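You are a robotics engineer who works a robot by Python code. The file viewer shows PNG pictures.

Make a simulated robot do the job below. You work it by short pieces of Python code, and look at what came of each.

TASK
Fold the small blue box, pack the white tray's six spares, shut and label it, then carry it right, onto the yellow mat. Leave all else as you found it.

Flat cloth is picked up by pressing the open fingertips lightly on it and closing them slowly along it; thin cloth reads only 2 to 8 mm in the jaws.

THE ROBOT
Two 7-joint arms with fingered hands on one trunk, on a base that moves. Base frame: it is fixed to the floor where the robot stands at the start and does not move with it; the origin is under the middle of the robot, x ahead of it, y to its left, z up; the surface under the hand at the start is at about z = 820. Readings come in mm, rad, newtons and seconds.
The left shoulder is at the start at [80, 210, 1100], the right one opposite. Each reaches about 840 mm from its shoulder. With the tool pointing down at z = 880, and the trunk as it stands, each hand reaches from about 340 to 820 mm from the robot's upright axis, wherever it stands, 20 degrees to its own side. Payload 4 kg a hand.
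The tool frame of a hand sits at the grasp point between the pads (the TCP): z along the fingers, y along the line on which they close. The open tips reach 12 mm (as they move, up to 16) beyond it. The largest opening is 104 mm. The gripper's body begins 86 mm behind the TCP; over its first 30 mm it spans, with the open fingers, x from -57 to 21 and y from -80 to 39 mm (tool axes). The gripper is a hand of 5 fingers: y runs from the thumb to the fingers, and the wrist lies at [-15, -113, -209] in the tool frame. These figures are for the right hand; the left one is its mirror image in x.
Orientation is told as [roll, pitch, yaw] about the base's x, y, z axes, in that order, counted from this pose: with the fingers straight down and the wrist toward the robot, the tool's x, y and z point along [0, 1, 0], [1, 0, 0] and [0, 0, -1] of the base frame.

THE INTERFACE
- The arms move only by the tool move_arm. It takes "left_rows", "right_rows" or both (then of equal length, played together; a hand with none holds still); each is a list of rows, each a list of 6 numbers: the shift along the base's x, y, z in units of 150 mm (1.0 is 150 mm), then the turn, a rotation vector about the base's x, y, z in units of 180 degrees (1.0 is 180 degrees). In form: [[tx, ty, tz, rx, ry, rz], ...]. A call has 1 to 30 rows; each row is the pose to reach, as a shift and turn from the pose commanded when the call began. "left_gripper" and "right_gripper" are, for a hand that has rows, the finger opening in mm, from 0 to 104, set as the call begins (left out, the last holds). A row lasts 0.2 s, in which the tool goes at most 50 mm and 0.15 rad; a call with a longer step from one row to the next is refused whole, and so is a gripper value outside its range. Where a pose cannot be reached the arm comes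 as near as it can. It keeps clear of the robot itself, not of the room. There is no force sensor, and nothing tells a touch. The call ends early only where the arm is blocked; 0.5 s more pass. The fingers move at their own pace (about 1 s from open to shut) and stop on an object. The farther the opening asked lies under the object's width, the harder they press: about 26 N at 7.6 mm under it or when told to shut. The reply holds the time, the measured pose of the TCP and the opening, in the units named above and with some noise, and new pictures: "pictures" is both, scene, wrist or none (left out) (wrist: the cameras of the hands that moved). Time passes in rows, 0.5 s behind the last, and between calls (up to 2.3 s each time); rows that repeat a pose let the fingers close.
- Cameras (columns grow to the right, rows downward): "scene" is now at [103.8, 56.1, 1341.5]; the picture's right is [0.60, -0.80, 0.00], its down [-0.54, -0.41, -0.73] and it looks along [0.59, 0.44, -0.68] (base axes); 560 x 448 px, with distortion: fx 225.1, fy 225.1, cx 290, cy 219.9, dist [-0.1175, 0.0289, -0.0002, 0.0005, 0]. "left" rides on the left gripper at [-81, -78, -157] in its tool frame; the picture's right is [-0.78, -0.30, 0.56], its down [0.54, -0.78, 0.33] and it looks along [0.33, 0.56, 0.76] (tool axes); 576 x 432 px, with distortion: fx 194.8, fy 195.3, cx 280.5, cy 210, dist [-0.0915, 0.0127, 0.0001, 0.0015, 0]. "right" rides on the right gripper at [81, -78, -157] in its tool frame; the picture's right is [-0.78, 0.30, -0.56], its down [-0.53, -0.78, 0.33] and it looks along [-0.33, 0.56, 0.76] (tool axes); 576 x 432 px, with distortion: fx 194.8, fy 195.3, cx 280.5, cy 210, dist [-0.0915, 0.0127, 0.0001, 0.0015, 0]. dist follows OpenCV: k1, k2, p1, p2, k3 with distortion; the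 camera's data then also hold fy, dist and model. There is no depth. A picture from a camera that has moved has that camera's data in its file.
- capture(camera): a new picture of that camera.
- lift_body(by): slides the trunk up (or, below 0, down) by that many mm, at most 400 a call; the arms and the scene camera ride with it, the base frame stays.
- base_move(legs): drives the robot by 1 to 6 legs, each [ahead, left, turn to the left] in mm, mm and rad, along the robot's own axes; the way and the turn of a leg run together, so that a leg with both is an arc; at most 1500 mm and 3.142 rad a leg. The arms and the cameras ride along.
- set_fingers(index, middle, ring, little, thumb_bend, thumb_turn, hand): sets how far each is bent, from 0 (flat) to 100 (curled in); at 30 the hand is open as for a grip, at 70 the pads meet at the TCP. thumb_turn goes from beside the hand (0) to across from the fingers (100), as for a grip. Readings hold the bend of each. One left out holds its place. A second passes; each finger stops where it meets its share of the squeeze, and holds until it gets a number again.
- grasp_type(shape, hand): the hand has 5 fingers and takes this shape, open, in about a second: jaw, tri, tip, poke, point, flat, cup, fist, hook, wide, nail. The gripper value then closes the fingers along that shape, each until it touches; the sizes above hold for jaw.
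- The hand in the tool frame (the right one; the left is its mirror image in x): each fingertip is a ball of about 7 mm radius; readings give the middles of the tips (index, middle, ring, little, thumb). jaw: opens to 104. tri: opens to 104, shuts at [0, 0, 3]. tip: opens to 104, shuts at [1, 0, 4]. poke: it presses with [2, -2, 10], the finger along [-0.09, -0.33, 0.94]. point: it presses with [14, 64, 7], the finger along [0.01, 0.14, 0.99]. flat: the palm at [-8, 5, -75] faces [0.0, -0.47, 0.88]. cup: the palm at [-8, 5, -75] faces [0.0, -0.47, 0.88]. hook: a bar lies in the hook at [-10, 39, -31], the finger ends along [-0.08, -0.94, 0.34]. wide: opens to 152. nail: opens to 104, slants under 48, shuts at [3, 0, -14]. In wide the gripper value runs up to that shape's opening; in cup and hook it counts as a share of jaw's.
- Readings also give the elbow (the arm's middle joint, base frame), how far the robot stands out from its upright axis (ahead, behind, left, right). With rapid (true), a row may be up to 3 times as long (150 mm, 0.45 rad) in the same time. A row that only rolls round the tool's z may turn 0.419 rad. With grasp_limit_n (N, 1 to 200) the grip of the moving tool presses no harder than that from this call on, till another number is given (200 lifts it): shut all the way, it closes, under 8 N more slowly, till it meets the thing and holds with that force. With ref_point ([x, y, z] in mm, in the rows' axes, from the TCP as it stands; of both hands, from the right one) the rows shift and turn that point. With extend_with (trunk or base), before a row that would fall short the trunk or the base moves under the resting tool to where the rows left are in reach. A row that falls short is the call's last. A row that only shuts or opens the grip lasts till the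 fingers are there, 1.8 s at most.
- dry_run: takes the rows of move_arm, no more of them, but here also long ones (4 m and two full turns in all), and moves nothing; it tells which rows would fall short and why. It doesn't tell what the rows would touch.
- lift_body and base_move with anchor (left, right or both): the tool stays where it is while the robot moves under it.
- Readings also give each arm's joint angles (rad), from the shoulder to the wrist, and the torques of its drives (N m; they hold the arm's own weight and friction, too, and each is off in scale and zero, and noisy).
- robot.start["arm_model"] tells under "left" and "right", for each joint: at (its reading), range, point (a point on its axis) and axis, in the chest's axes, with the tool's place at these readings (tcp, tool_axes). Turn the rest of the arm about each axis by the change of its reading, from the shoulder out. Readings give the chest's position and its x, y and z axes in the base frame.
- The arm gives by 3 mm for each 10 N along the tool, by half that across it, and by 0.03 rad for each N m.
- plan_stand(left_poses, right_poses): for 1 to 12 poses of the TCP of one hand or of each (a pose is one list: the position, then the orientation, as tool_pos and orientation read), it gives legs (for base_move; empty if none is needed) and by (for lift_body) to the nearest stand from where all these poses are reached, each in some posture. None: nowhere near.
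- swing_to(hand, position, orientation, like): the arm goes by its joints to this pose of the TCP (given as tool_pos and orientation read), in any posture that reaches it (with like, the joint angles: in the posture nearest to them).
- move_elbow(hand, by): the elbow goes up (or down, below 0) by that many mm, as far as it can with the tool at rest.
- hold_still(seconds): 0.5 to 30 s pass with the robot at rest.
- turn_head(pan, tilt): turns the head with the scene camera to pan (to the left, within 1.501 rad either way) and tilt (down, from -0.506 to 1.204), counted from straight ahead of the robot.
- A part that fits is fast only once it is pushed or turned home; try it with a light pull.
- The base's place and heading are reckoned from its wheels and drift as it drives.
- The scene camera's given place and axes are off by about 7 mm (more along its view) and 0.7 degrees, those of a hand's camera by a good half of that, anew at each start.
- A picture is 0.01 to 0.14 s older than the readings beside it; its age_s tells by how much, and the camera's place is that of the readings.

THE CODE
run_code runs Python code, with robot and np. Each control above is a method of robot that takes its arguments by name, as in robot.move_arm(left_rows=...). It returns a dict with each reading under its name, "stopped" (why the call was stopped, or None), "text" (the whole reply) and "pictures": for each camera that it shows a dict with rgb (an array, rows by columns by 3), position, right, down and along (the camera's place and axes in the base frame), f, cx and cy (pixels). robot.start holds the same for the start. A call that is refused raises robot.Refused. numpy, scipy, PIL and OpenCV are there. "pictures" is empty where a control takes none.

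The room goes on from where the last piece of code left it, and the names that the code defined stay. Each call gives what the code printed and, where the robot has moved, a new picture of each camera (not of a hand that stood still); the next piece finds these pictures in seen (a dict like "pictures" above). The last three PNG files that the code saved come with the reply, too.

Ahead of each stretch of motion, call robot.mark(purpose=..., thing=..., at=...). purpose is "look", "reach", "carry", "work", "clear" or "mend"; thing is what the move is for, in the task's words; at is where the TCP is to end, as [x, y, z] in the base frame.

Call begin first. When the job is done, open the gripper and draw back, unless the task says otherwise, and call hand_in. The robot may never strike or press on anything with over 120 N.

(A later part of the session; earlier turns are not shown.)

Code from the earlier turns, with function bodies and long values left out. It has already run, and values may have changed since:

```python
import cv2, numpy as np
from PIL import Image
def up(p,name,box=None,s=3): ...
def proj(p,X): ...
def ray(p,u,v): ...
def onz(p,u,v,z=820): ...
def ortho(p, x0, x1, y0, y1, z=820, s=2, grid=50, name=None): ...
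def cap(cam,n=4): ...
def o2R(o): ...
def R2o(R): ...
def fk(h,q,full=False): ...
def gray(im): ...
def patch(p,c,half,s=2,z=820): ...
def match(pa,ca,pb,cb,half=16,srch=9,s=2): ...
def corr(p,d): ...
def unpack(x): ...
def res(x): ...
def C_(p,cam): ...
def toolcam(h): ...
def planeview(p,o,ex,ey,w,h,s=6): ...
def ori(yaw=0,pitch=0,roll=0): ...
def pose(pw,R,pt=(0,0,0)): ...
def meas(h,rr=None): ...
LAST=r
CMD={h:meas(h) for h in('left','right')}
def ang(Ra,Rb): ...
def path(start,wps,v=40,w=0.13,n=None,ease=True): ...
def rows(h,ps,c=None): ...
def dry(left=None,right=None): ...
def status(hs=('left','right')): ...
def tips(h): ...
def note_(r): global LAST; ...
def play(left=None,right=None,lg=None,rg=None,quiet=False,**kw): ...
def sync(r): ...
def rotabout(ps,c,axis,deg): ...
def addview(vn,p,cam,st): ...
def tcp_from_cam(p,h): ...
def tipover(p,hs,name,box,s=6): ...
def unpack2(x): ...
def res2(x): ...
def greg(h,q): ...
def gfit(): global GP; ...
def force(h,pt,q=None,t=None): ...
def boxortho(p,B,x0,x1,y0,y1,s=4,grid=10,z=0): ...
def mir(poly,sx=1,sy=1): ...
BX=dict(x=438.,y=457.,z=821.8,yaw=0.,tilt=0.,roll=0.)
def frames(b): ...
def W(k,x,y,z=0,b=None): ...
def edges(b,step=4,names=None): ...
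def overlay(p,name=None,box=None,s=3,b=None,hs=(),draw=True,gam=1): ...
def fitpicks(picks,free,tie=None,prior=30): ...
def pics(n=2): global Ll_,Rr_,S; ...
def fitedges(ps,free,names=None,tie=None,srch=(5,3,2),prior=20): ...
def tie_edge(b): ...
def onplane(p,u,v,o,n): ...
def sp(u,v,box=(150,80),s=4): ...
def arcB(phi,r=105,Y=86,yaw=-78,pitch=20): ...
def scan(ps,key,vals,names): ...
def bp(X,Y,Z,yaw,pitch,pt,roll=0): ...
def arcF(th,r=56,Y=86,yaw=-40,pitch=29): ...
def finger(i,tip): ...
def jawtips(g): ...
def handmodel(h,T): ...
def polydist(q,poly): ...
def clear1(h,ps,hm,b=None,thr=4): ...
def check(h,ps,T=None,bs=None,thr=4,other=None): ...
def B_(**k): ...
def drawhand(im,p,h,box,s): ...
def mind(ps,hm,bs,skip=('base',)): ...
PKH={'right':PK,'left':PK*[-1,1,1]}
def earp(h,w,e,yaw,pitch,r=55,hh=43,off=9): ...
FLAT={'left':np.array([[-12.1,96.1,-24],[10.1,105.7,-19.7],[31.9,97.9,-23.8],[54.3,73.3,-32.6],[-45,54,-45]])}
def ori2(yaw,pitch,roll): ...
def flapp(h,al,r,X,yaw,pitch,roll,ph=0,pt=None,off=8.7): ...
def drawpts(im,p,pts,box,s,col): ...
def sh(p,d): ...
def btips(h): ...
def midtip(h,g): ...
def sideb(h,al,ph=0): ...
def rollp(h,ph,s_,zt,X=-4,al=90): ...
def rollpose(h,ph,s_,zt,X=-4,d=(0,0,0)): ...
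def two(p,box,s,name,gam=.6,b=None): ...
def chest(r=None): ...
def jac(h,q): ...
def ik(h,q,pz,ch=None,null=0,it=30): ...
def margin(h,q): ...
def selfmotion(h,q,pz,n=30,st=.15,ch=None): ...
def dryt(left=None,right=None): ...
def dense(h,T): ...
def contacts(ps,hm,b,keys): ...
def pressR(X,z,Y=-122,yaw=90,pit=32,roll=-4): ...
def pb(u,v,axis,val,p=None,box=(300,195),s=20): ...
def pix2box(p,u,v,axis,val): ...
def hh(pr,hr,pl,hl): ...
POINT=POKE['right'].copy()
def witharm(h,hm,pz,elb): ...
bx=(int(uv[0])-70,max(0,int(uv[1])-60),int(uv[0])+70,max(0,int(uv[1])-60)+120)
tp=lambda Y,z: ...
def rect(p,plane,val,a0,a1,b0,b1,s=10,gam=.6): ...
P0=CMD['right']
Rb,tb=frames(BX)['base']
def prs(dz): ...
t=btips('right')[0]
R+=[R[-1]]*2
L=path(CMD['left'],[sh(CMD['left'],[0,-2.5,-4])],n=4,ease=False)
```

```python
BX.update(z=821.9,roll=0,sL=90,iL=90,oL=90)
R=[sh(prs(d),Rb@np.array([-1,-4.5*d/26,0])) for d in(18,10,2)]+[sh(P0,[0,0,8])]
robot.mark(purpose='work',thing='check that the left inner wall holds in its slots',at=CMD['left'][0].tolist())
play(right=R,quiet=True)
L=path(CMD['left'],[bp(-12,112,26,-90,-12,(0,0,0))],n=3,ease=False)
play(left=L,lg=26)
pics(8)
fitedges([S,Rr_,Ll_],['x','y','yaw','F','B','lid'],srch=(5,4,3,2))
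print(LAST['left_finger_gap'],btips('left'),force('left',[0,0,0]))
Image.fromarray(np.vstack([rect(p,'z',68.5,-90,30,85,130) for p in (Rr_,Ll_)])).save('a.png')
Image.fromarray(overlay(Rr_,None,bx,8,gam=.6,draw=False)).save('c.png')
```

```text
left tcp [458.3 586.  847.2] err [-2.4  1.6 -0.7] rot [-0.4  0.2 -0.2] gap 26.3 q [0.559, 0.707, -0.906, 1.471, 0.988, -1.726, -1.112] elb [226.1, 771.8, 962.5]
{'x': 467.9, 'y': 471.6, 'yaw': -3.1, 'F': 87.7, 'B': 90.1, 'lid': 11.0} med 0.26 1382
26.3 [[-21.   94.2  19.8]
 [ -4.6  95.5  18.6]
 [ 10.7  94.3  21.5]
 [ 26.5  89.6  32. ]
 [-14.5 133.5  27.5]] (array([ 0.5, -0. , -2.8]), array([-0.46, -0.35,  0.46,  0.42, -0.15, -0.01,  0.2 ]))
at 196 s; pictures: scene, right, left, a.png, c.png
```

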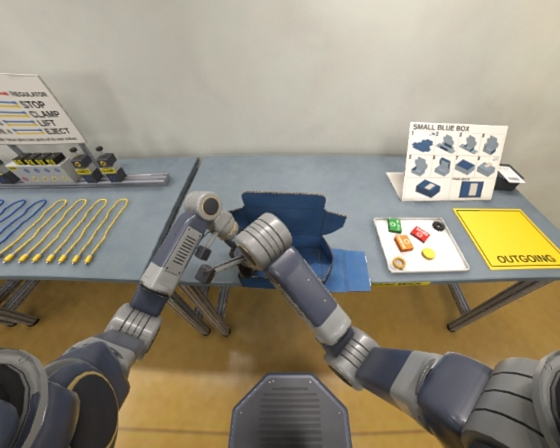

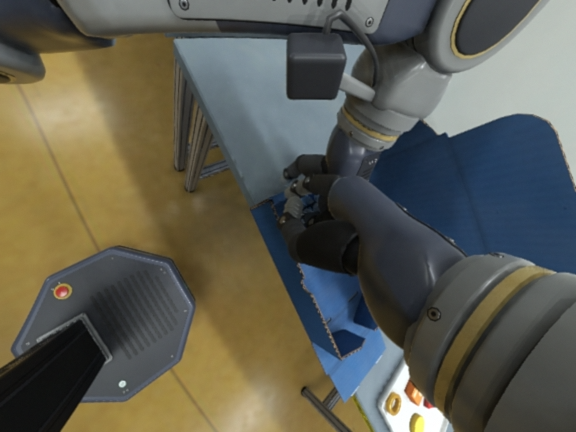

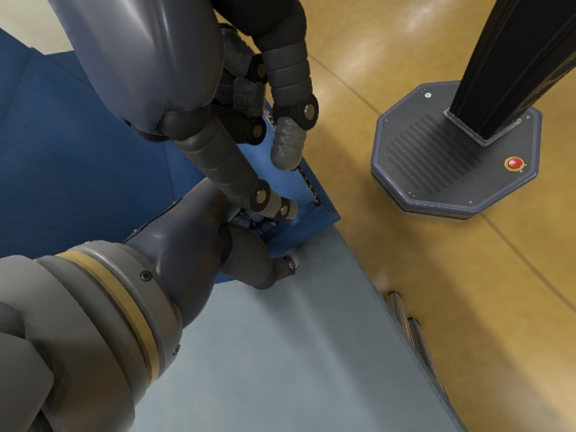

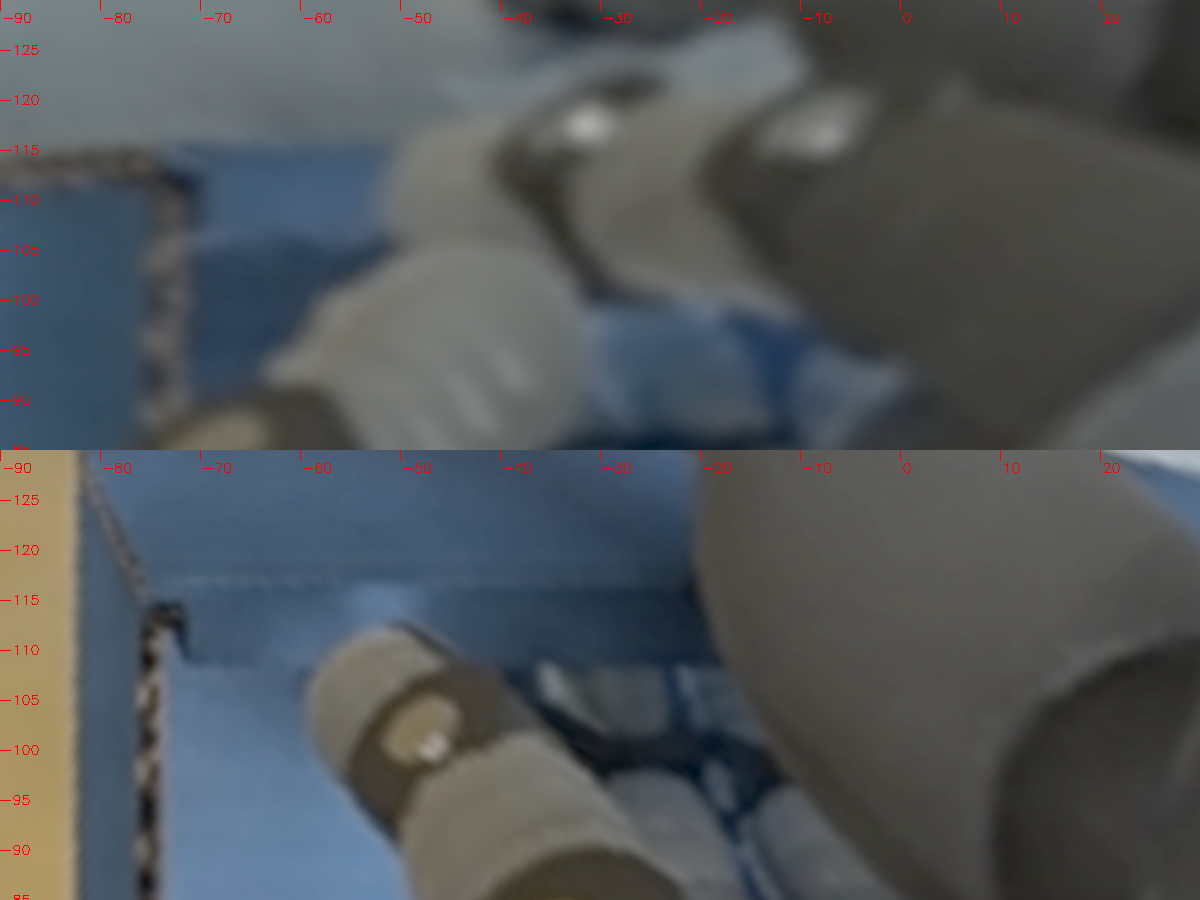

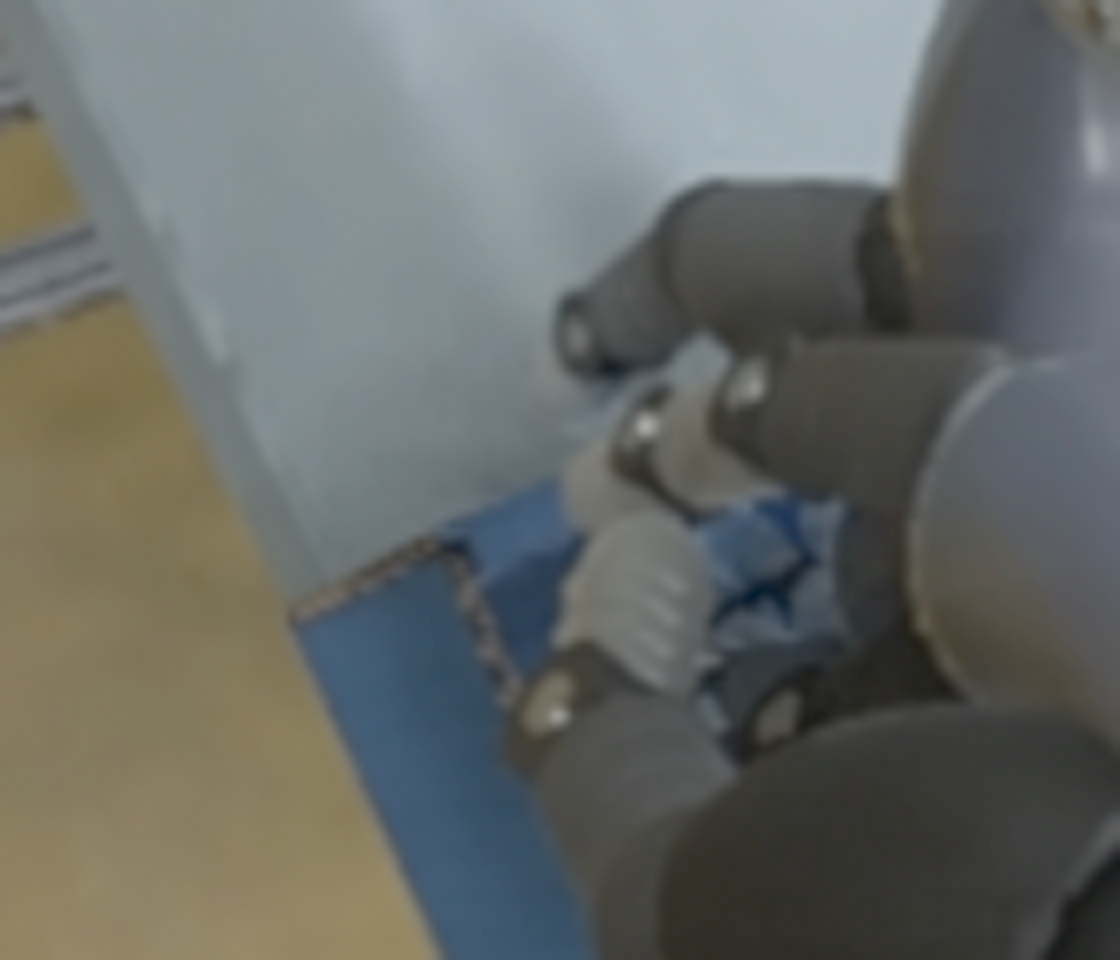

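```python
BX.update(F=88.5,B=89,lid=12,eFR=64,eBR=61)
POINT[:]=np.array([[13.5,63.3,-0.2],[-9.8,-6.7,-57.1],[-23.9,-10.0,-62.0],[-37.7,-9.3,-66.8],[18.4,31.0,-26.4]]); PKH['right']=POINT[0]; HT=dense('right',POINT)
JL=jawtips(26)*[-1,1,1]; HL=dense('left',JL)
pinL=bp(-18,42,10.5,-70,0,(0,0,3))
print(contacts(pinL,HL,BX,['base','F','lid','dL','iL','sL','T']))
def show(h,ps,hm,bs,keys,other=None,q0=None):
    q=q0 or LAST[h+'_joint angles']
    for i,(p,b) in enumerate(zip(ps,bs)):
        c=contacts(p,hm,b,keys); q,e=ik(h,q,p)
        print(i,{k:v[:2] for k,v in c.items() if v[1]<8},hh(p,hm,*other) if other else '',q.round(2),margin(h,q).min().round(2))
fe=[50,64,90,115,140,163]
for pit in(-5,3):
    EF=[earp('right','F',e,y,pit,55,47) for e,y in zip(fe,[50,52,56,60,64,68])]
    show('right',EF,HT,[B_(eFR=max(e,64)) for e in fe],['eFR','eBR','F','lid','dR'],(pinL,HL))
    EB=[earp('right','B',e,y,pit,55,47) for e,y in zip(fe,[50,48,44,38,32,26])]
    show('right',EB,HT,[B_(eFR=95,eBR=max(e,61)) for e in fe],['eFR','eBR','F','B','lid','dR'],(pinL,HL))
```

```text
{'base': ('idxTIP', 1.8, [-17.0, 21.0, 9.0]), 'F': ('thenar', 27.0, [-32.0, 74.0, 75.0]), 'lid': ('palm', 29.2, [25.0, 51.0, 91.0]), 'dL': ('wrist', 28.3, [-23.0, 160.0, 223.0]), 'iL': ('thenar', 17.6, [-32.0, 74.0, 75.0]), 'sL': ('thenar', 17.6, [-32.0, 74.0, 75.0]), 'T': ('wrist', 39.3, [-23.0, 160.0, 223.0])}
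0 {} ('idxD', 'idxP', 142.9) [ 0.04  0.17  0.19  2.03  0.47 -1.86 -0.84] 0.14
1 {'eFR': ('idxM', -1.1)} ('idxD', 'idxP', 131.5) [ 0.03  0.21  0.17  1.99  0.46 -1.86 -0.84] 0.15
2 {'eFR': ('idxM', -0.4)} ('idxD', 'idxP', 107.4) [-0.01  0.26  0.14  1.92  0.46 -1.85 -0.85] 0.16
3 {'eFR': ('idxTIP', -0.0)} ('idxD', 'idxP', 83.7) [-0.05  0.28  0.11  1.89  0.47 -1.84 -0.85] 0.16
4 {'eFR': ('idxTIP', -0.0)} ('idxD', 'idxP', 65.4) [-0.08  0.28  0.08  1.89  0.48 -1.84 -0.85] 0.16
5 {'eFR': ('idxTIP', 0.0), 'F': ('thD', 3.4)} ('idxD', 'idxP', 60.7) [-0.1   0.26  0.06  1.92  0.49 -1.86 -0.87] 0.15
0 {} ('idxTIP', 'midP', 141.0) [ 0.06  0.39  0.15  1.75  0.43 -1.8  -0.85] 0.2
1 {'eBR': ('idxTIP', -0.0)} ('idxTIP', 'midP', 129.5) [ 0.03  0.35  0.14  1.81  0.41 -1.79 -0.79] 0.22
2 {'eBR': ('idxM', -0.2)} ('idxTIP', 'midP', 105.3) [-0.04  0.29  0.11  1.88  0.36 -1.75 -0.65] 0.26
3 {'eBR': ('idxM', -0.7)} ('idxTIP', 'midP', 81.7) [-0.12  0.26  0.07  1.92  0.27 -1.69 -0.46] 0.32
4 {'eBR': ('idxM', -1.0)} ('idxTIP', 'midP', 63.7) [-0.2   0.28  0.03  1.9   0.17 -1.64 -0.28] 0.37
5 {'eBR': ('idxM', -1.2)} ('idxTIP', 'midP', 59.6) [-0.25  0.32  0.    1.84  0.08 -1.61 -0.12] 0.4
0 {} ('idxTIP', 'idxP', 143.0) [ 0.07  0.06  0.27  2.04  0.62 -1.74 -0.93] 0.27
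1 {'eFR': ('idxTIP', 0.0)} ('idxTIP', 'idxP', 131.6) [ 0.05  0.11  0.25  2.    0.61 -1.74 -0.93] 0.27
2 {'eFR': ('idxTIP', 0.0)} ('idxTIP', 'idxP', 107.4) [ 0.01  0.16  0.21  1.94  0.6  -1.73 -0.93] 0.27
3 {'eFR': ('idxTIP', -0.0)} ('idxTIP', 'idxP', 83.7) [-0.03  0.19  0.18  1.91  0.6  -1.73 -0.93] 0.28
4 {'eFR': ('idxTIP', -0.0)} ('idxTIP', 'idxP', 65.6) [-0.06  0.19  0.15  1.91  0.61 -1.73 -0.94] 0.27
5 {'eFR': ('thTIP', -0.8), 'F': ('thD', -2.2)} ('idxTIP', 'idxP', 61.0) [-0.08  0.17  0.13  1.93  0.63 -1.75 -0.96] 0.26
0 {} ('idxTIP', 'midP', 141.0) [ 0.1   0.3   0.2   1.77  0.56 -1.7  -0.93] 0.31
1 {'eBR': ('idxTIP', -0.0)} ('idxTIP', 'midP', 129.5) [ 0.06  0.25  0.19  1.84  0.54 -1.67 -0.87] 0.34
2 {'eBR': ('idxTIP', 0.0)} ('idxTIP', 'midP', 105.3) [-0.01  0.18  0.15  1.92  0.48 -1.59 -0.72] 0.41
3 {'eBR': ('idxTIP', -0.0)} ('idxTIP', 'midP', 81.7) [-0.1   0.13  0.1   1.97  0.36 -1.5  -0.52] 0.5
4 {'eFR': ('thD', 3.7), 'eBR': ('idxTIP', 0.0)} ('idxTIP', 'midP', 63.7) [-0.17  0.14  0.04  1.96  0.23 -1.44 -0.32] 0.57
5 {'eFR': ('thP', -0.6), 'eBR': ('idxTIP', 0.0)} ('idxTIP', 'midP', 59.6) [-0.23  0.18  0.    1.92  0.11 -1.4  -0.14] 0.61
at 196 s; pictures: none, as the robot has not moved
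```

```python
fe=[48,64,90,115,140,163]
EF=[earp('right','F',e,y,-8,55,47) for e,y in zip(fe,[54,55,58,63,69,75])]
R=path(CMD['right'],[bp(-66,60,112,38,-11,POINT[0]),bp(-48,-100,108,50,-9,POINT[0]),bp(-34,-152,82,54,-8,POINT[0]),EF[0]],v=44)
pinL=bp(-18,42,1.0,-70,0,(0,0,3))
L=[CMD['left']]+path(CMD['left'],[bp(-12,112,70,-89,-9,(0,0,3)),bp(-14,100,92,-84,-5,(0,0,3)),bp(-17,55,78,-74,-1,(0,0,3)),bp(-18,42,25,-70,0,(0,0,3))],v=36)+[bp(-18,42,11,-70,0,(0,0,3)),bp(-18,42,5,-70,0,(0,0,3)),pinL]
print(len(R),len(L))
n=max(len(R),len(L)); Rp=R+[R[-1]]*(n-len(R)); Lp=L+[L[-1]]*(n-len(L))
for i in range(n): print(i,hh(Rp[i],HT,Lp[i],HL),{k:v[:2] for k,v in contacts(Lp[i],HL,BX,['F','lid','dL','iL','sL','oL','T']).items() if v[1]<8},{k:v[:2] for k,v in contacts(Rp[i],HT,BX,['F','lid','dR','eFR','eBR']).items() if v[1]<8})
T=path(R[-1],EF[1:],v=22)
print(dryt(left=Lp,right=Rp+T))
```

```text
9 10
0 ('idxM', 'palm', 18.4) {'iL': ('idxTIP', 6.8)} {}
1 ('idxM', 'palm', 27.7) {'iL': ('midTIP', 7.2)} {}
2 ('idxM', 'idxP', 47.8) {'dL': ('palm', 7.8)} {}
3 ('idxM', 'idxP', 60.5) {} {}
4 ('idxM', 'idxP', 68.3) {} {}
5 ('idxTIP', 'idxP', 94.6) {} {}
6 ('idxTIP', 'idxP', 129.9) {} {}
7 ('idxTIP', 'idxP', 144.3) {} {}
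8 ('idxM', 'idxP', 144.2) {} {}
9 ('idxD', 'idxP', 144.8) {} {}
every row is in reach
at 196 s; pictures: scene
```

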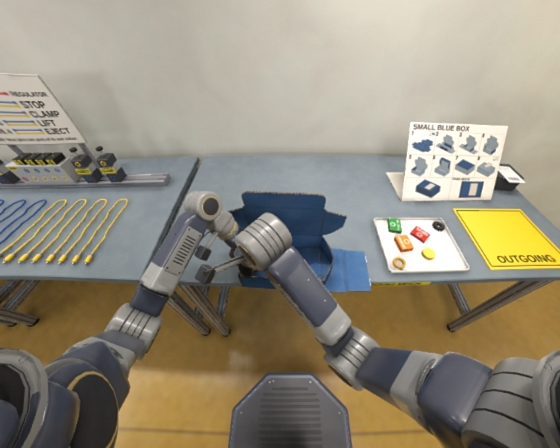

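```python
L=[CMD['left']]+path(CMD['left'],[bp(-19,112,70,-88,-9,(0,0,3)),bp(-22,100,92,-83,-5,(0,0,3)),bp(-20,55,78,-74,-1,(0,0,3)),bp(-18,42,25,-70,0,(0,0,3))],v=36)+[bp(-18,42,11,-70,0,(0,0,3)),bp(-18,42,5,-70,0,(0,0,3)),pinL]
robot.mark(purpose='reach',thing='right front ear of the blue box; left hand pins its floor',at=R[-1][0].tolist())
play(left=L,right=R)
pics(8)
fitedges([S,Rr_,Ll_],['x','y','yaw','F','B','lid','eFR','eBR','dL','dR'],srch=(5,4,3,2))
print(btips('left'),force('left',[0,0,0]),btips('right')[0])
overlay(S,'a.png',(200,170,400,310),s=6,gam=.7,draw=False)
uv=proj(Rr_,np.array([W('base',0,110,30)]))[0]; bx=(int(uv[0])-55,max(0,int(uv[1])-50),int(uv[0])+55,max(0,int(uv[1])-50)+100)
two(Rr_,bx,7,'c.png',gam=.5)
overlay(Ll_,'b.png',s=2,gam=.7)
```

```text
left tcp [451.9 512.4 833.7] err [-0.3 -2.1  7.9] rot [-0.8 -0.2 -0.1] gap 25.7 q [0.532, 0.471, -0.852, 1.595, 0.873, -1.459, -0.84] elb [177.4, 739.7, 930.9]
right tcp [390.7 263.1 877.5] err [0.5 1.5 0.2] rot [-0.1  0.  -0.2] gap 96.0 q [0.621, 0.255, -0.485, 1.993, 0.569, -1.874, -0.747] elb [118.5, 198.0, 909.5]
{'x': 468.0, 'y': 471.5, 'yaw': -3.2, 'F': 88.1, 'B': 89.0, 'lid': 12.3, 'eFR': 67.1, 'eBR': 62.1, 'dL': 0.6, 'dR': -0.6} med 0.27 2116
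[[-16.9  20.4  10.3]
 [ -2.   27.3   9.2]
 [ 14.2  30.9  12.6]
 [ 28.9  33.7  23.7]
 [-24.4  52.   10.8]] (array([-0.2, -3.5, 20.1]), array([-0.45,  0.14,  0.35, -0.15, -0.06, -0.02,  0.3 ])) [ -39.8 -153.2   46.2]
at 199 s; pictures: scene, right, left, a.png, c.png, b.png
```

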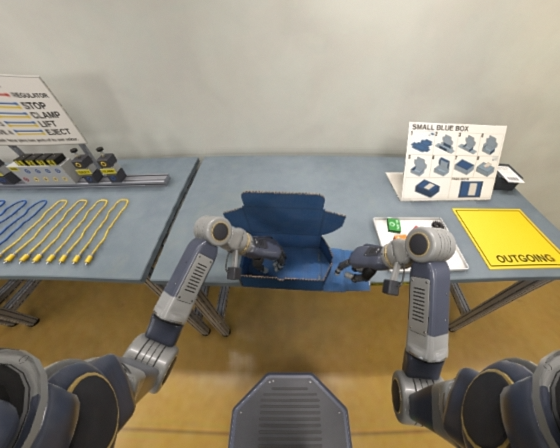

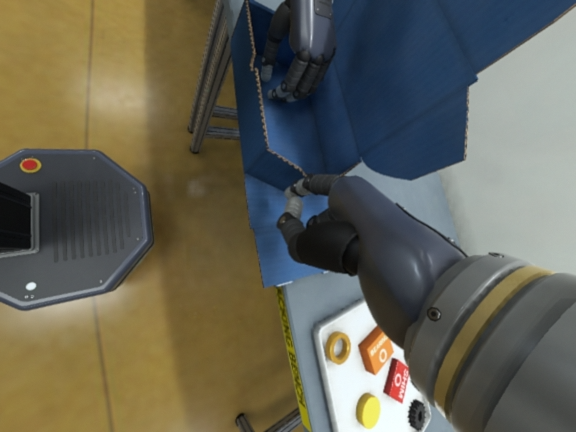

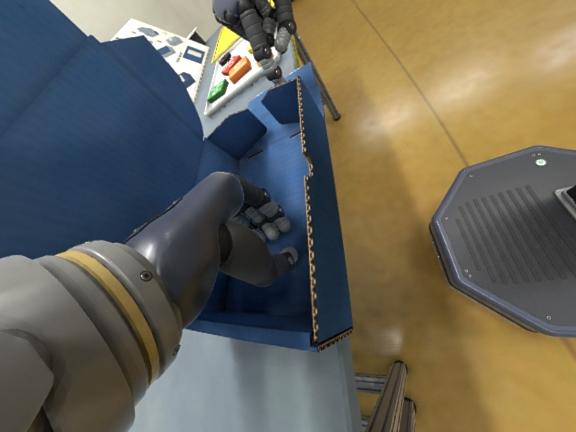

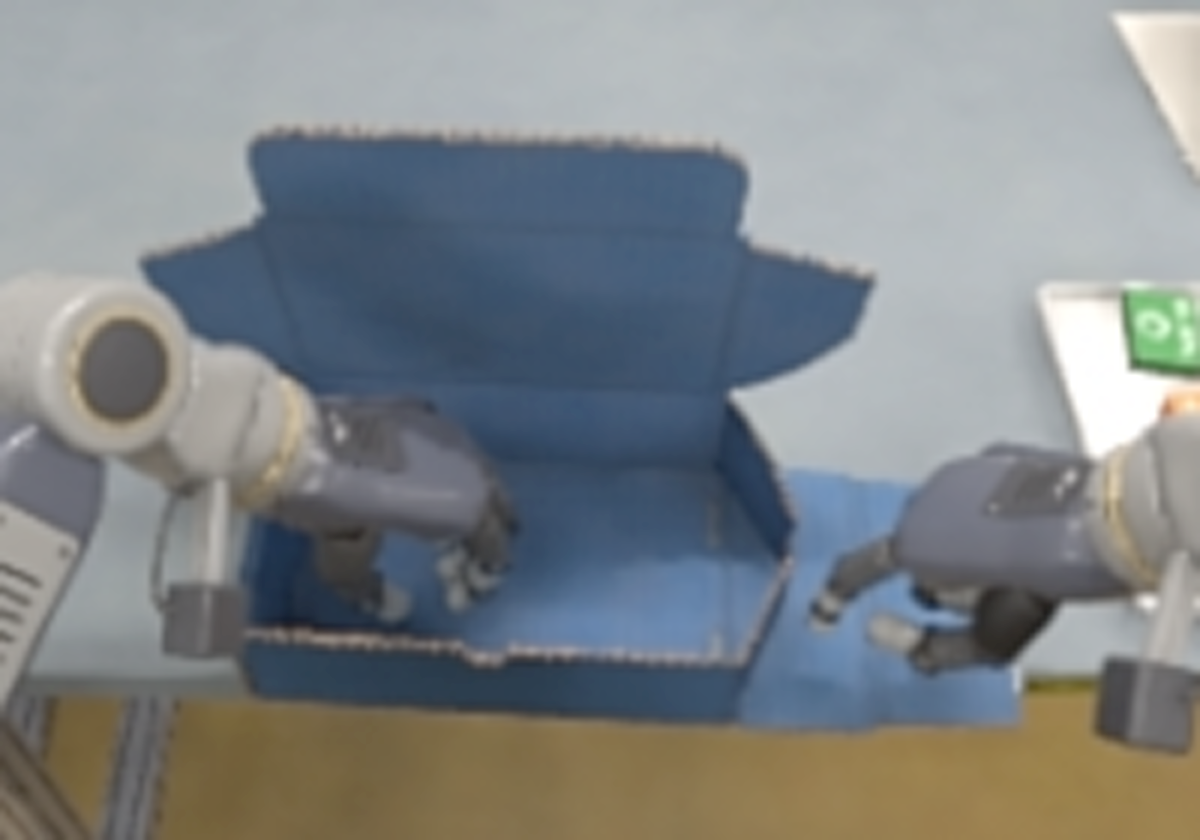

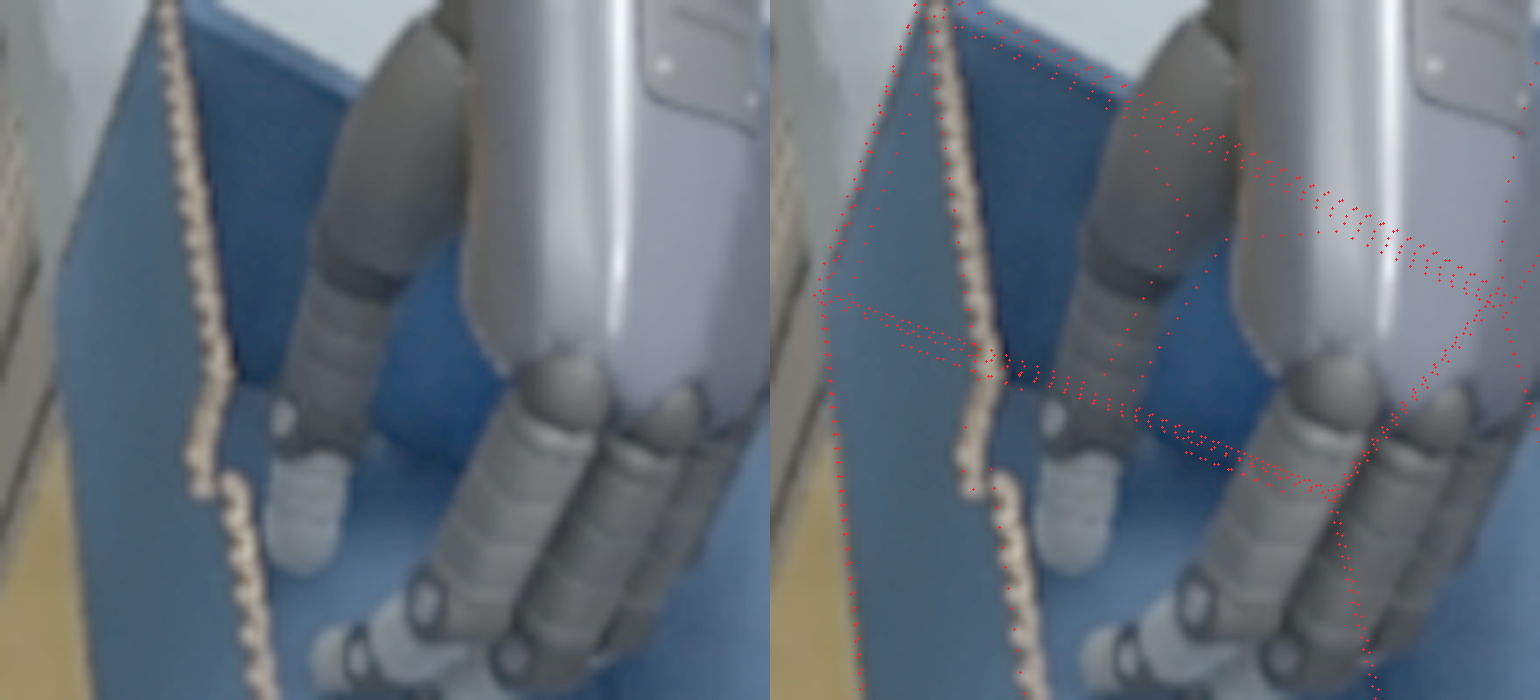

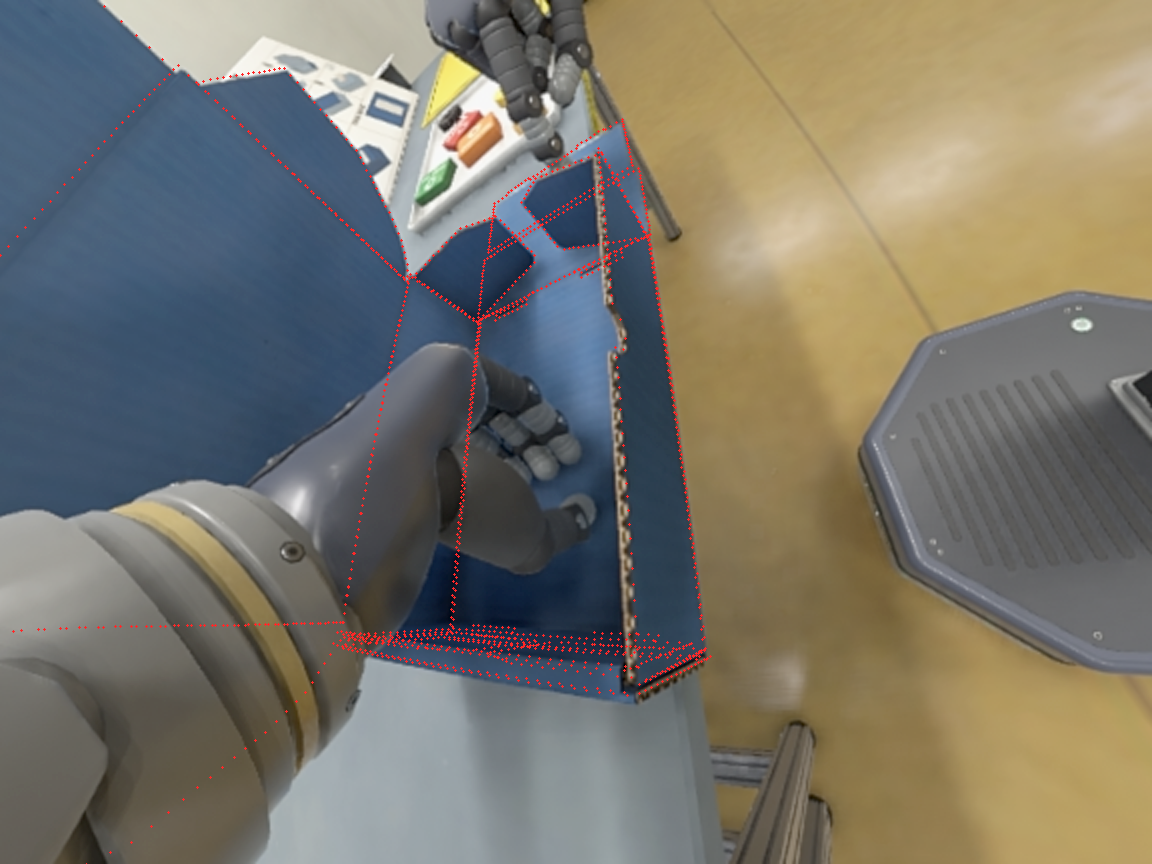

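```python
BX['oL']=87
EF=[earp('right','F',e,y,-8,55,47) for e,y in zip(fe,[54,55,58,63,69,75])]
T=path(CMD['right'],EF[2:],v=24)
robot.mark(purpose='work',thing='right front ear of the blue box',at=T[-1][0].tolist())
play(right=T+[T[-1]]*7)
print(btips('right')[0],force('right',POINT[0]),force('left',[0,0,0]))
pics(3)
scan([S,Rr_,Ll_],'eFR',np.arange(130,175,1),['eFR'])
fitedges([S,Rr_,Ll_],['x','y','yaw','F','B','lid','eFR','eBR'],srch=(4,3,2))
overlay(Ll_,'b.png',(200,50,360,210),s=6,gam=.7,hs=('right',))
```

```text
right tcp [404.9 348.1 877.1] err [-0.6 -0.5 -0. ] rot [-0.1 -0.   0.1] gap 0.0 q [0.414, 0.391, -0.592, 1.843, 0.681, -1.827, -0.785] elb [164.4, 196.2, 916.0]
[-53.5 -62.4  46. ] (array([ 0.8, -0.6, -1. ]), array([-0.4 ,  0.72, -0.22, -0.37, -0.  , -0.05, -0.02])) (array([ 1.4, -3.7, 20.1]), array([-0.49,  0.19,  0.52, -0.36, -0.03, -0.02,  0.3 ]))
eFR 174.0 1.21
{'x': 467.3, 'y': 471.5, 'yaw': -3.1, 'F': 89.8, 'B': 89.4, 'lid': 11.9, 'eFR': 177.5, 'eBR': 61.8} med 0.36 1887
at 202 s; pictures: scene, right, b.png
```

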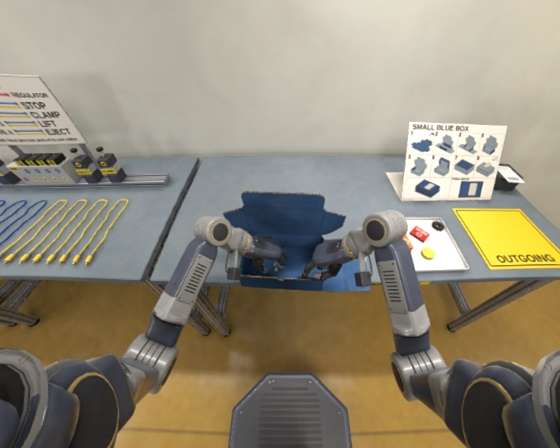

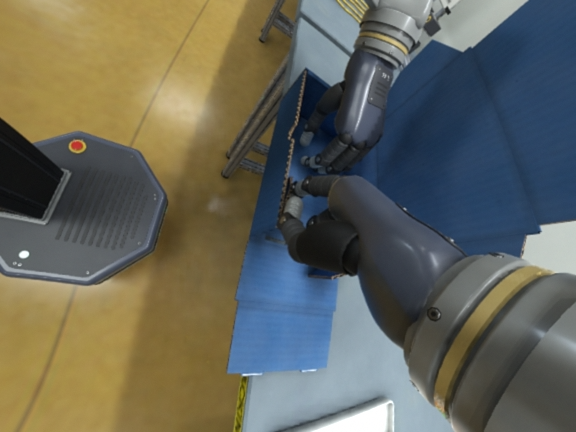

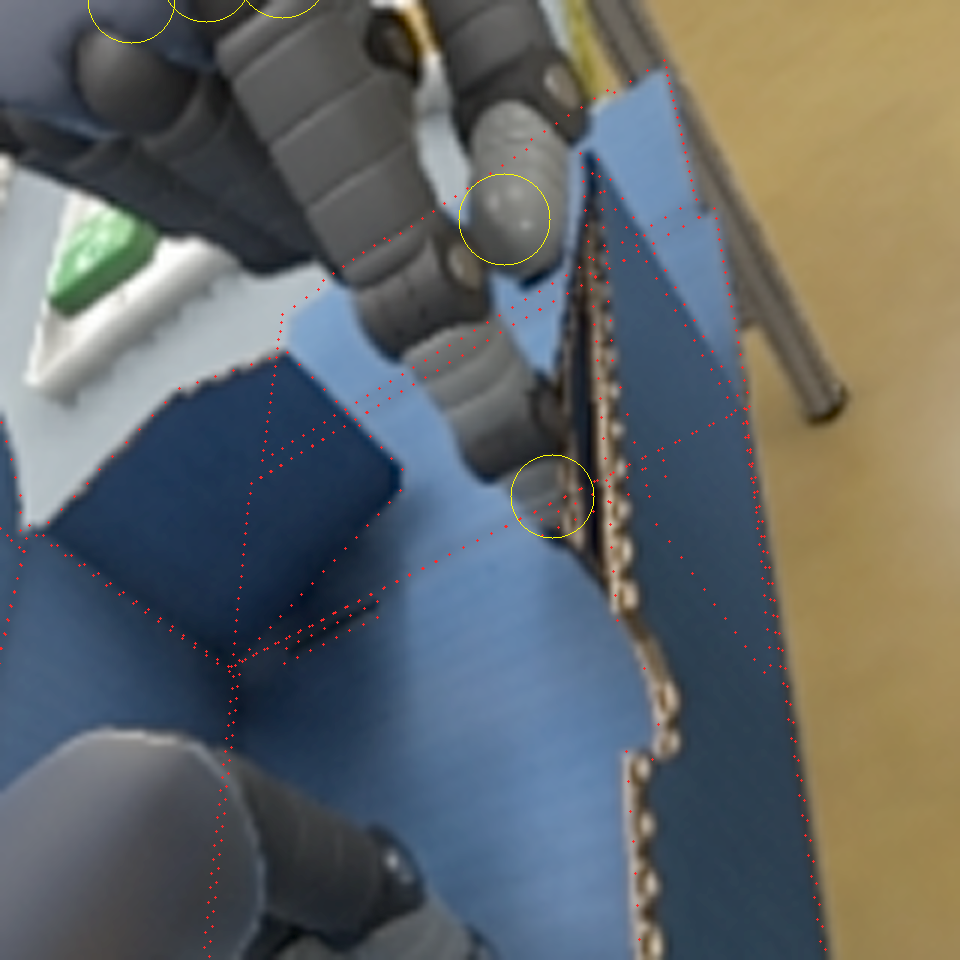

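```python
BX['eFR']=97
be_=[45,62,90,115,140,163]
EB=[earp('right','B',e,y,-7,55,47) for e,y in zip(be_,[54,52,47,41,35,28])]
R=path(CMD['right'],[bp(-44,-68,82,72,-8,POINT[0]),bp(5,-125,88,62,-7,POINT[0]),bp(36,-156,72,55,-7,POINT[0]),EB[0]],v=40)
check('right',R,thr=6,other=([meas('left')],None))
T=path(R[-1],EB[2:],v=24)
print(dryt(right=R+T))
robot.mark(purpose='reach',thing='right back ear of the blue box',at=R[-1][0].tolist())
play(right=R)
pics(3)
scan([S,Rr_,Ll_],'eFR',np.arange(70,125,1),['eFR'])
fitedges([S,Rr_,Ll_],['x','y','yaw','F','B','lid','eFR','eBR'],srch=(4,3,2))
overlay(Ll_,'b.png',(180,50,340,210),s=6,gam=.7,hs=('right',))
```

```text
every row is in reach
right tcp [469.7 253.1 877.2] err [-1.2 -2.1  1.3] rot [0.  0.5 0.1] gap 96.0 q [0.527, 0.487, -0.445, 1.684, 0.644, -1.758, -0.738] elb [180.5, 170.4, 927.9]
eFR 87.0 1.21
{'x': 466.8, 'y': 472.0, 'yaw': -3.1, 'F': 91.3, 'B': 89.7, 'lid': 11.3, 'eFR': 88.2, 'eBR': 61.2} med 0.31 2058
at 203 s; pictures: scene, right, b.png
```

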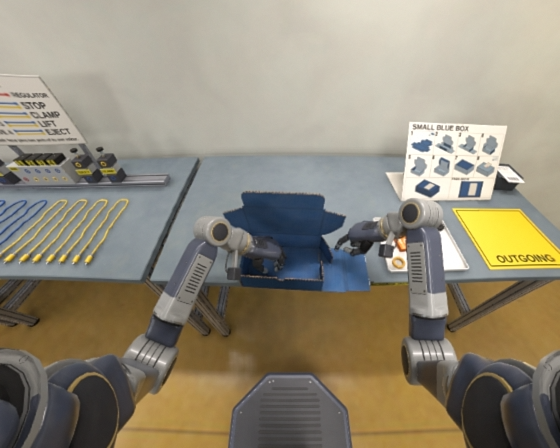

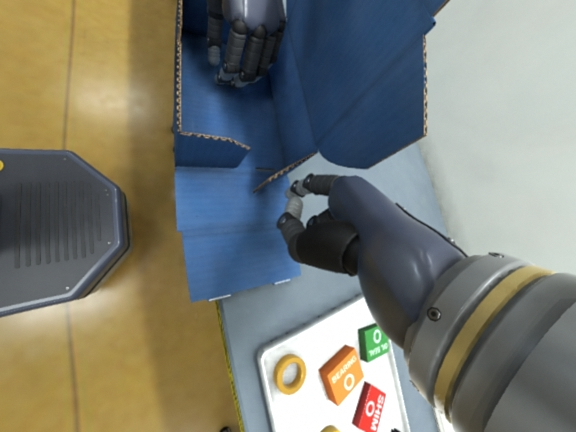

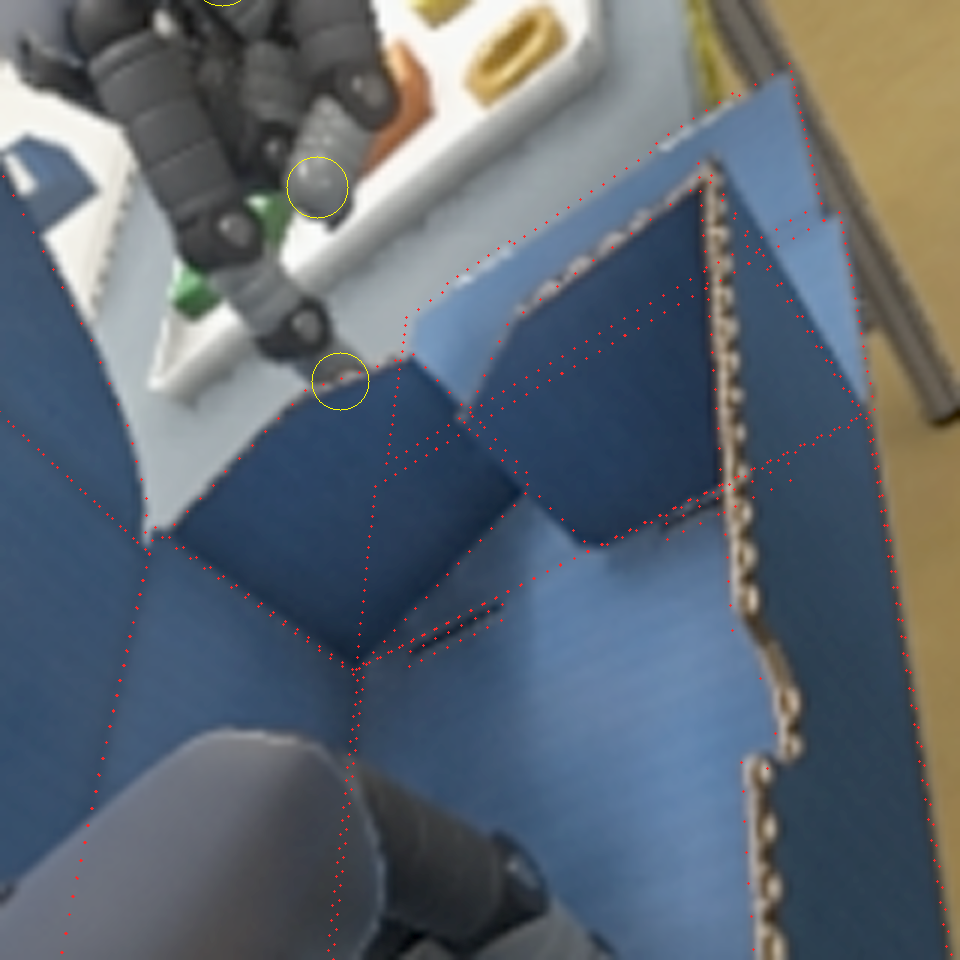

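```python
be_=[45,62,90,115,140,168]
EB=[earp('right','B',e,y,-6,55,47) for e,y in zip(be_,[54,52,47,41,35,28])]
check('right',EB[-1:],bs=[B_(eBR=168)],thr=6,other=([meas('left')],None))
T=path(CMD['right'],EB[2:],v=24)
robot.mark(purpose='work',thing='right back ear of the blue box',at=T[-1][0].tolist())
play(right=T+[T[-1]]*10)
print(btips('right')[0],force('right',POINT[0]),force('left',[0,0,0]))
pics(3)
BX['eBR']=166
fitedges([S,Rr_,Ll_],['x','y','yaw','F','B','lid','eFR','dR'],srch=(4,3,2))
overlay(Rr_,'b.png',s=2,gam=.7,hs=('right',))
```

```text
r 0 {'eBR': ('idxD', -0.9)}
right tcp [466.1 369.1 875.8] err [-1.  -0.9  1.2] rot [-0.2  0.2  0.2] gap 96.0 q [0.25, 0.408, -0.593, 1.817, 0.257, -1.607, 0.014] elb [172.4, 203.4, 916.3]
[ 54.  -60.4  46.3] (array([ 0. , -0.2, -1.2]), array([-0.37,  0.66, -0.24, -0.3 , -0.04, -0.07, -0.07])) (array([ 1.3, -4.1, 21.1]), array([-0.15, -0.23,  0.62, -0.17, -0.01,  0.01,  0.28]))
{'x': 466.9, 'y': 470.2, 'yaw': -3.2, 'F': 91.3, 'B': 88.5, 'lid': 12.8, 'eFR': 91.3, 'dR': -5.7} med 0.36 1893
at 207 s; pictures: scene, right, b.png
```

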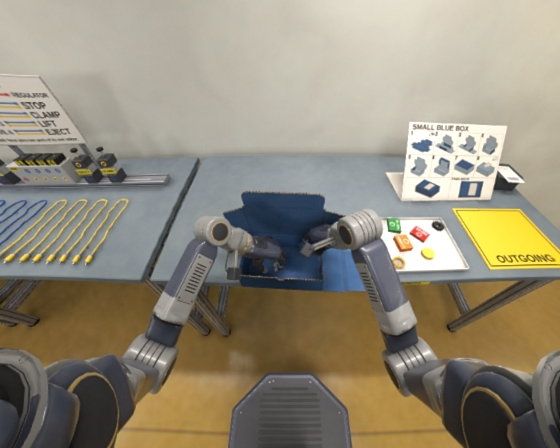

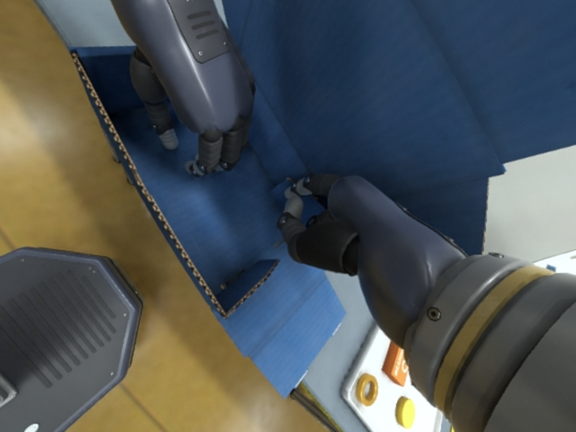

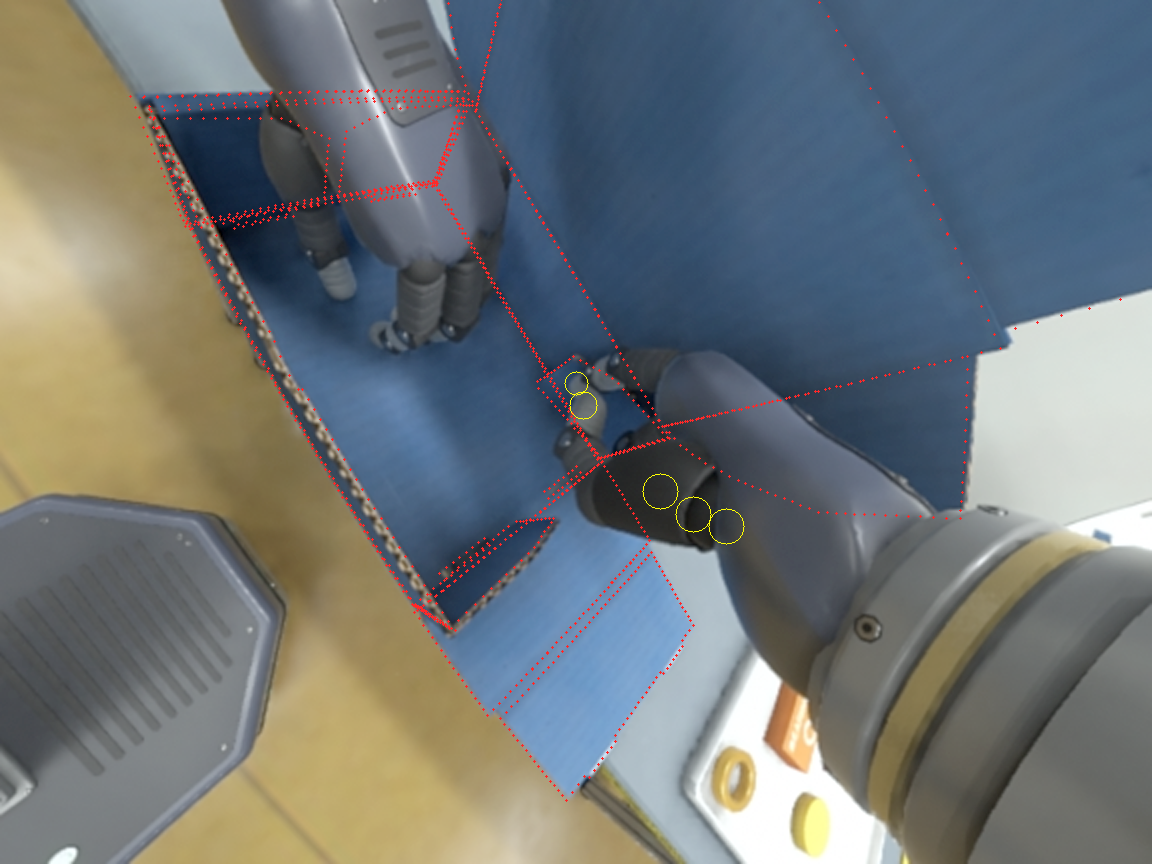

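```python
BX.update(eBR=92,eFR=89,dR=0,F=89.5,B=89,lid=12,y=471.3)
def lidp(a,d=125,Y=-55,yaw=15,pit=15,pt=None,off=7.5):
    return pose(W('lid',142.5+d,Y,off,B_(lid=a)),ori(BX['yaw']+yaw,pit),POINT[0] if pt is None else pt)
R1=path(CMD['right'],[bp(40,-62,92,26,-3,POINT[0]),bp(28,-58,165,20,8,POINT[0]),lidp(12,pit=14),lidp(-10,pit=18),lidp(-35,pit=22)],v=36)
for i,p in enumerate(R1): print(i,((p[0]+p[1]@POINT[0]-W('base',0,0))@frames(BX)['base'][0]).round(0),hh(p,HT,meas('left'),witharm('left',HL,meas('left'),LAST['left_elbow'])),contacts(p,HT,BX,['lid'])['lid'][:2])
FLAT['right']=np.array([[11.0,96.2,-24.3],[-10.7,106.1,-20.5],[-32.2,98.0,-23.1],[-55.5,75.9,-36.1],[42.2,55.8,-47.1]]); HF=dense('right',FLAT['right'])
KR=[(-8,55,-69,34,30,0,0),(6,55,-68,34,30,4,0),(20,57,-64,37,30,16,0),(36,64,-52,46,30,22,0),(52,82,-34,62,30,16,0),(68,105,-18,76,28,6,0),(84,124,-12,85,24,0,0),(90,126,-12,87,18,0,22),(90,126,-12,88,14,0,50),(90,128,-14,88,10,0,80)]
A=[flapp('right',*k) for k in KR]
bs=[dict(sideb('right',max(k[0],0),k[6]),lid=-5) for k in KR]
check('right',A,T=FLAT['right'],bs=bs,thr=4,other=([meas('left')],None))
for a in A[:4]: print((FLAT['right'][:4]@a[1].T+a[0]).round(0).tolist())
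```

```text
0 [ 47. -61.  68.] ('idxTIP', 'midP', 58.6) ('idxP', 12.3)
1 [ 39. -62.  96.] ('idxTIP', 'midP', 68.5) ('idxP', 16.2)
2 [ 32. -61. 133.] ('idxTIP', 'midP', 83.2) ('idxM', 18.4)
3 [ 28. -58. 166.] ('idxTIP', 'midP', 99.2) ('idxM', 17.5)
4 [ 41. -55. 187.] ('idxTIP', 'palm', 114.7) ('idxM', 2.7)
5 [ 68. -55. 190.] ('thP', 'palm', 124.6) ('idxM', 3.3)
6 [ 99. -55. 191.] ('thP', 'palm', 126.6) ('midM', -8.0)
7 [123. -55. 184.] ('cam', 'wrist', 125.0) ('midD', -8.0)
8 [142. -55. 173.] ('cam', 'wrist', 119.1) ('thP', -9.5)
r 1 {'oR': ('midTIP', -0.3), 'sR': ('ringTIP', 2.5), 'iR': ('ringTIP', 2.4)}
r 2 {'oR': ('midTIP', -0.3), 'sR': ('midD', 2.8), 'iR': ('ringTIP', 3.3)}
r 3 {'oR': ('midTIP', -0.3), 'sR': ('midTIP', 0.9)}
r 4 {'sR': ('midTIP', 2.1), 'iR': ('midTIP', -0.3)}
r 5 {'iR': ('midTIP', -0.3)}
r 6 {'iR': ('midTIP', -0.3)}
r 7 {'iR': ('midTIP', -0.3)}
r 8 {'iR': ('midTIP', -0.3)}
r 9 {'iR': ('midTIP', -0.3)}
[[369.0, 320.0, 804.0], [389.0, 306.0, 805.0], [393.0, 284.0, 804.0], [383.0, 251.0, 804.0]]
[[370.0, 317.0, 816.0], [390.0, 304.0, 819.0], [394.0, 282.0, 818.0], [383.0, 248.0, 820.0]]
[[374.0, 314.0, 825.0], [394.0, 303.0, 833.0], [398.0, 281.0, 837.0], [390.0, 248.0, 844.0]]
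[[385.0, 310.0, 842.0], [405.0, 303.0, 852.0], [413.0, 282.0, 859.0], [409.0, 249.0, 867.0]]
at 207 s; pictures: none, as the robot has not moved
```

```python
M=FLAT['right'][1]
r2=[lidp(8,d=120,Y=-70,yaw=20,pit=22),bp(-60,-135,135,28,26,POINT[0])]
r3=[bp(-112,-170,60,33,30,M),bp(-100,-172,-10,34,30,M),A[0]]
print(((r2[-1][0]+r2[-1][1]@M-W('base',0,0))@frames(BX)['base'][0]).round(0))
chain=R1[1::2]+[R1[-1]]+r2+r3+A[1:]
print(len(chain),dryt(right=chain))
```

```text
[ -22. -142.  172.]
19 every row is in reach
at 207 s; pictures: scene
```

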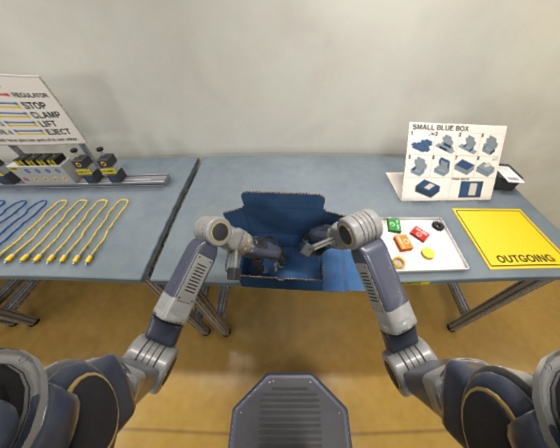

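```python
R1=path(CMD['right'],[bp(40,-62,92,26,-3,POINT[0]),bp(28,-58,165,20,8,POINT[0]),lidp(12,pit=14),lidp(-12,pit=18),lidp(-37,pit=22)],v=36)
robot.mark(purpose='work',thing='lid of the blue box, back out of the way',at=R1[-1][0].tolist())
play(right=R1+[R1[-1]]*5)
print(btips('right')[0],force('right',POINT[0]),force('left',[0,0,0]))
pics(2)
scan([S,Rr_,Ll_],'lid',np.arange(-50,0,1),['lid','T','dL','dR'])
fitedges([S,Rr_,Ll_],['x','y','yaw','F','B','lid','eFR','eBR'],srch=(4,3,2))
R2=path(CMD['right'],r2,v=42)
robot.mark(purpose='reach',thing='right side flap of the blue box',at=A[0][0].tolist())
play(right=R2)
pics(3)
scan([S,Rr_,Ll_],'lid',np.arange(-25,15,1),['lid','T','dL','dR'])
scan([S,Rr_,Ll_],'eBR',np.arange(70,115,1),['eBR'])
fitedges([S,Rr_,Ll_],['x','y','yaw','F','B','lid','eFR','eBR','dL','dR'],srch=(4,3,2))
overlay(Rr_,'b.png',s=2,gam=.7)
overlay(S,'a.png',(200,170,400,310),s=6,gam=.7)
```

```text
right tcp [553.6 385.5 968.1] err [-0.8  2.3 -1.2] rot [ 0.1 -0.  -0. ] gap 0.3 q [0.206, 0.445, -0.607, 1.876, 0.002, -1.237, 0.291] elb [188.5, 206.0, 920.2]
[145.1 -51.8 169.2] (array([0.4, 0.4, 0.6]), array([-0.32,  0.24, -0.27, -0.03, -0.11, -0.04, -0.11])) (array([ 1.5, -4.1, 21.1]), array([-0.1 , -0.31,  0.62, -0.1 , -0.02,  0.02,  0.29]))
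lid -37.0 1.54
{'x': 467.0, 'y': 470.7, 'yaw': -3.2, 'F': 88.0, 'B': 84.3, 'lid': -30.1, 'eFR': 92.9, 'eBR': 92.4} med 0.3 1924
right tcp [351.4 301.3 928. ] err [-1.9 -2.4 -0.8] rot [-0.1  0.1  0. ] gap 0.3 q [0.438, -0.522, -0.077, 2.423, 0.757, -1.127, -0.866] elb [-73.0, 312.3, 951.7]
lid -12.0 1.61
eBR 95.0 1.16
{'x': 466.6, 'y': 469.8, 'yaw': -3.2, 'F': 88.1, 'B': 83.3, 'lid': -10.1, 'eFR': 93.8, 'eBR': 93.8, 'dL': 7.1, 'dR': 0.3} med 0.3 2459
at 212 s; pictures: scene, right, b.png, a.png
```

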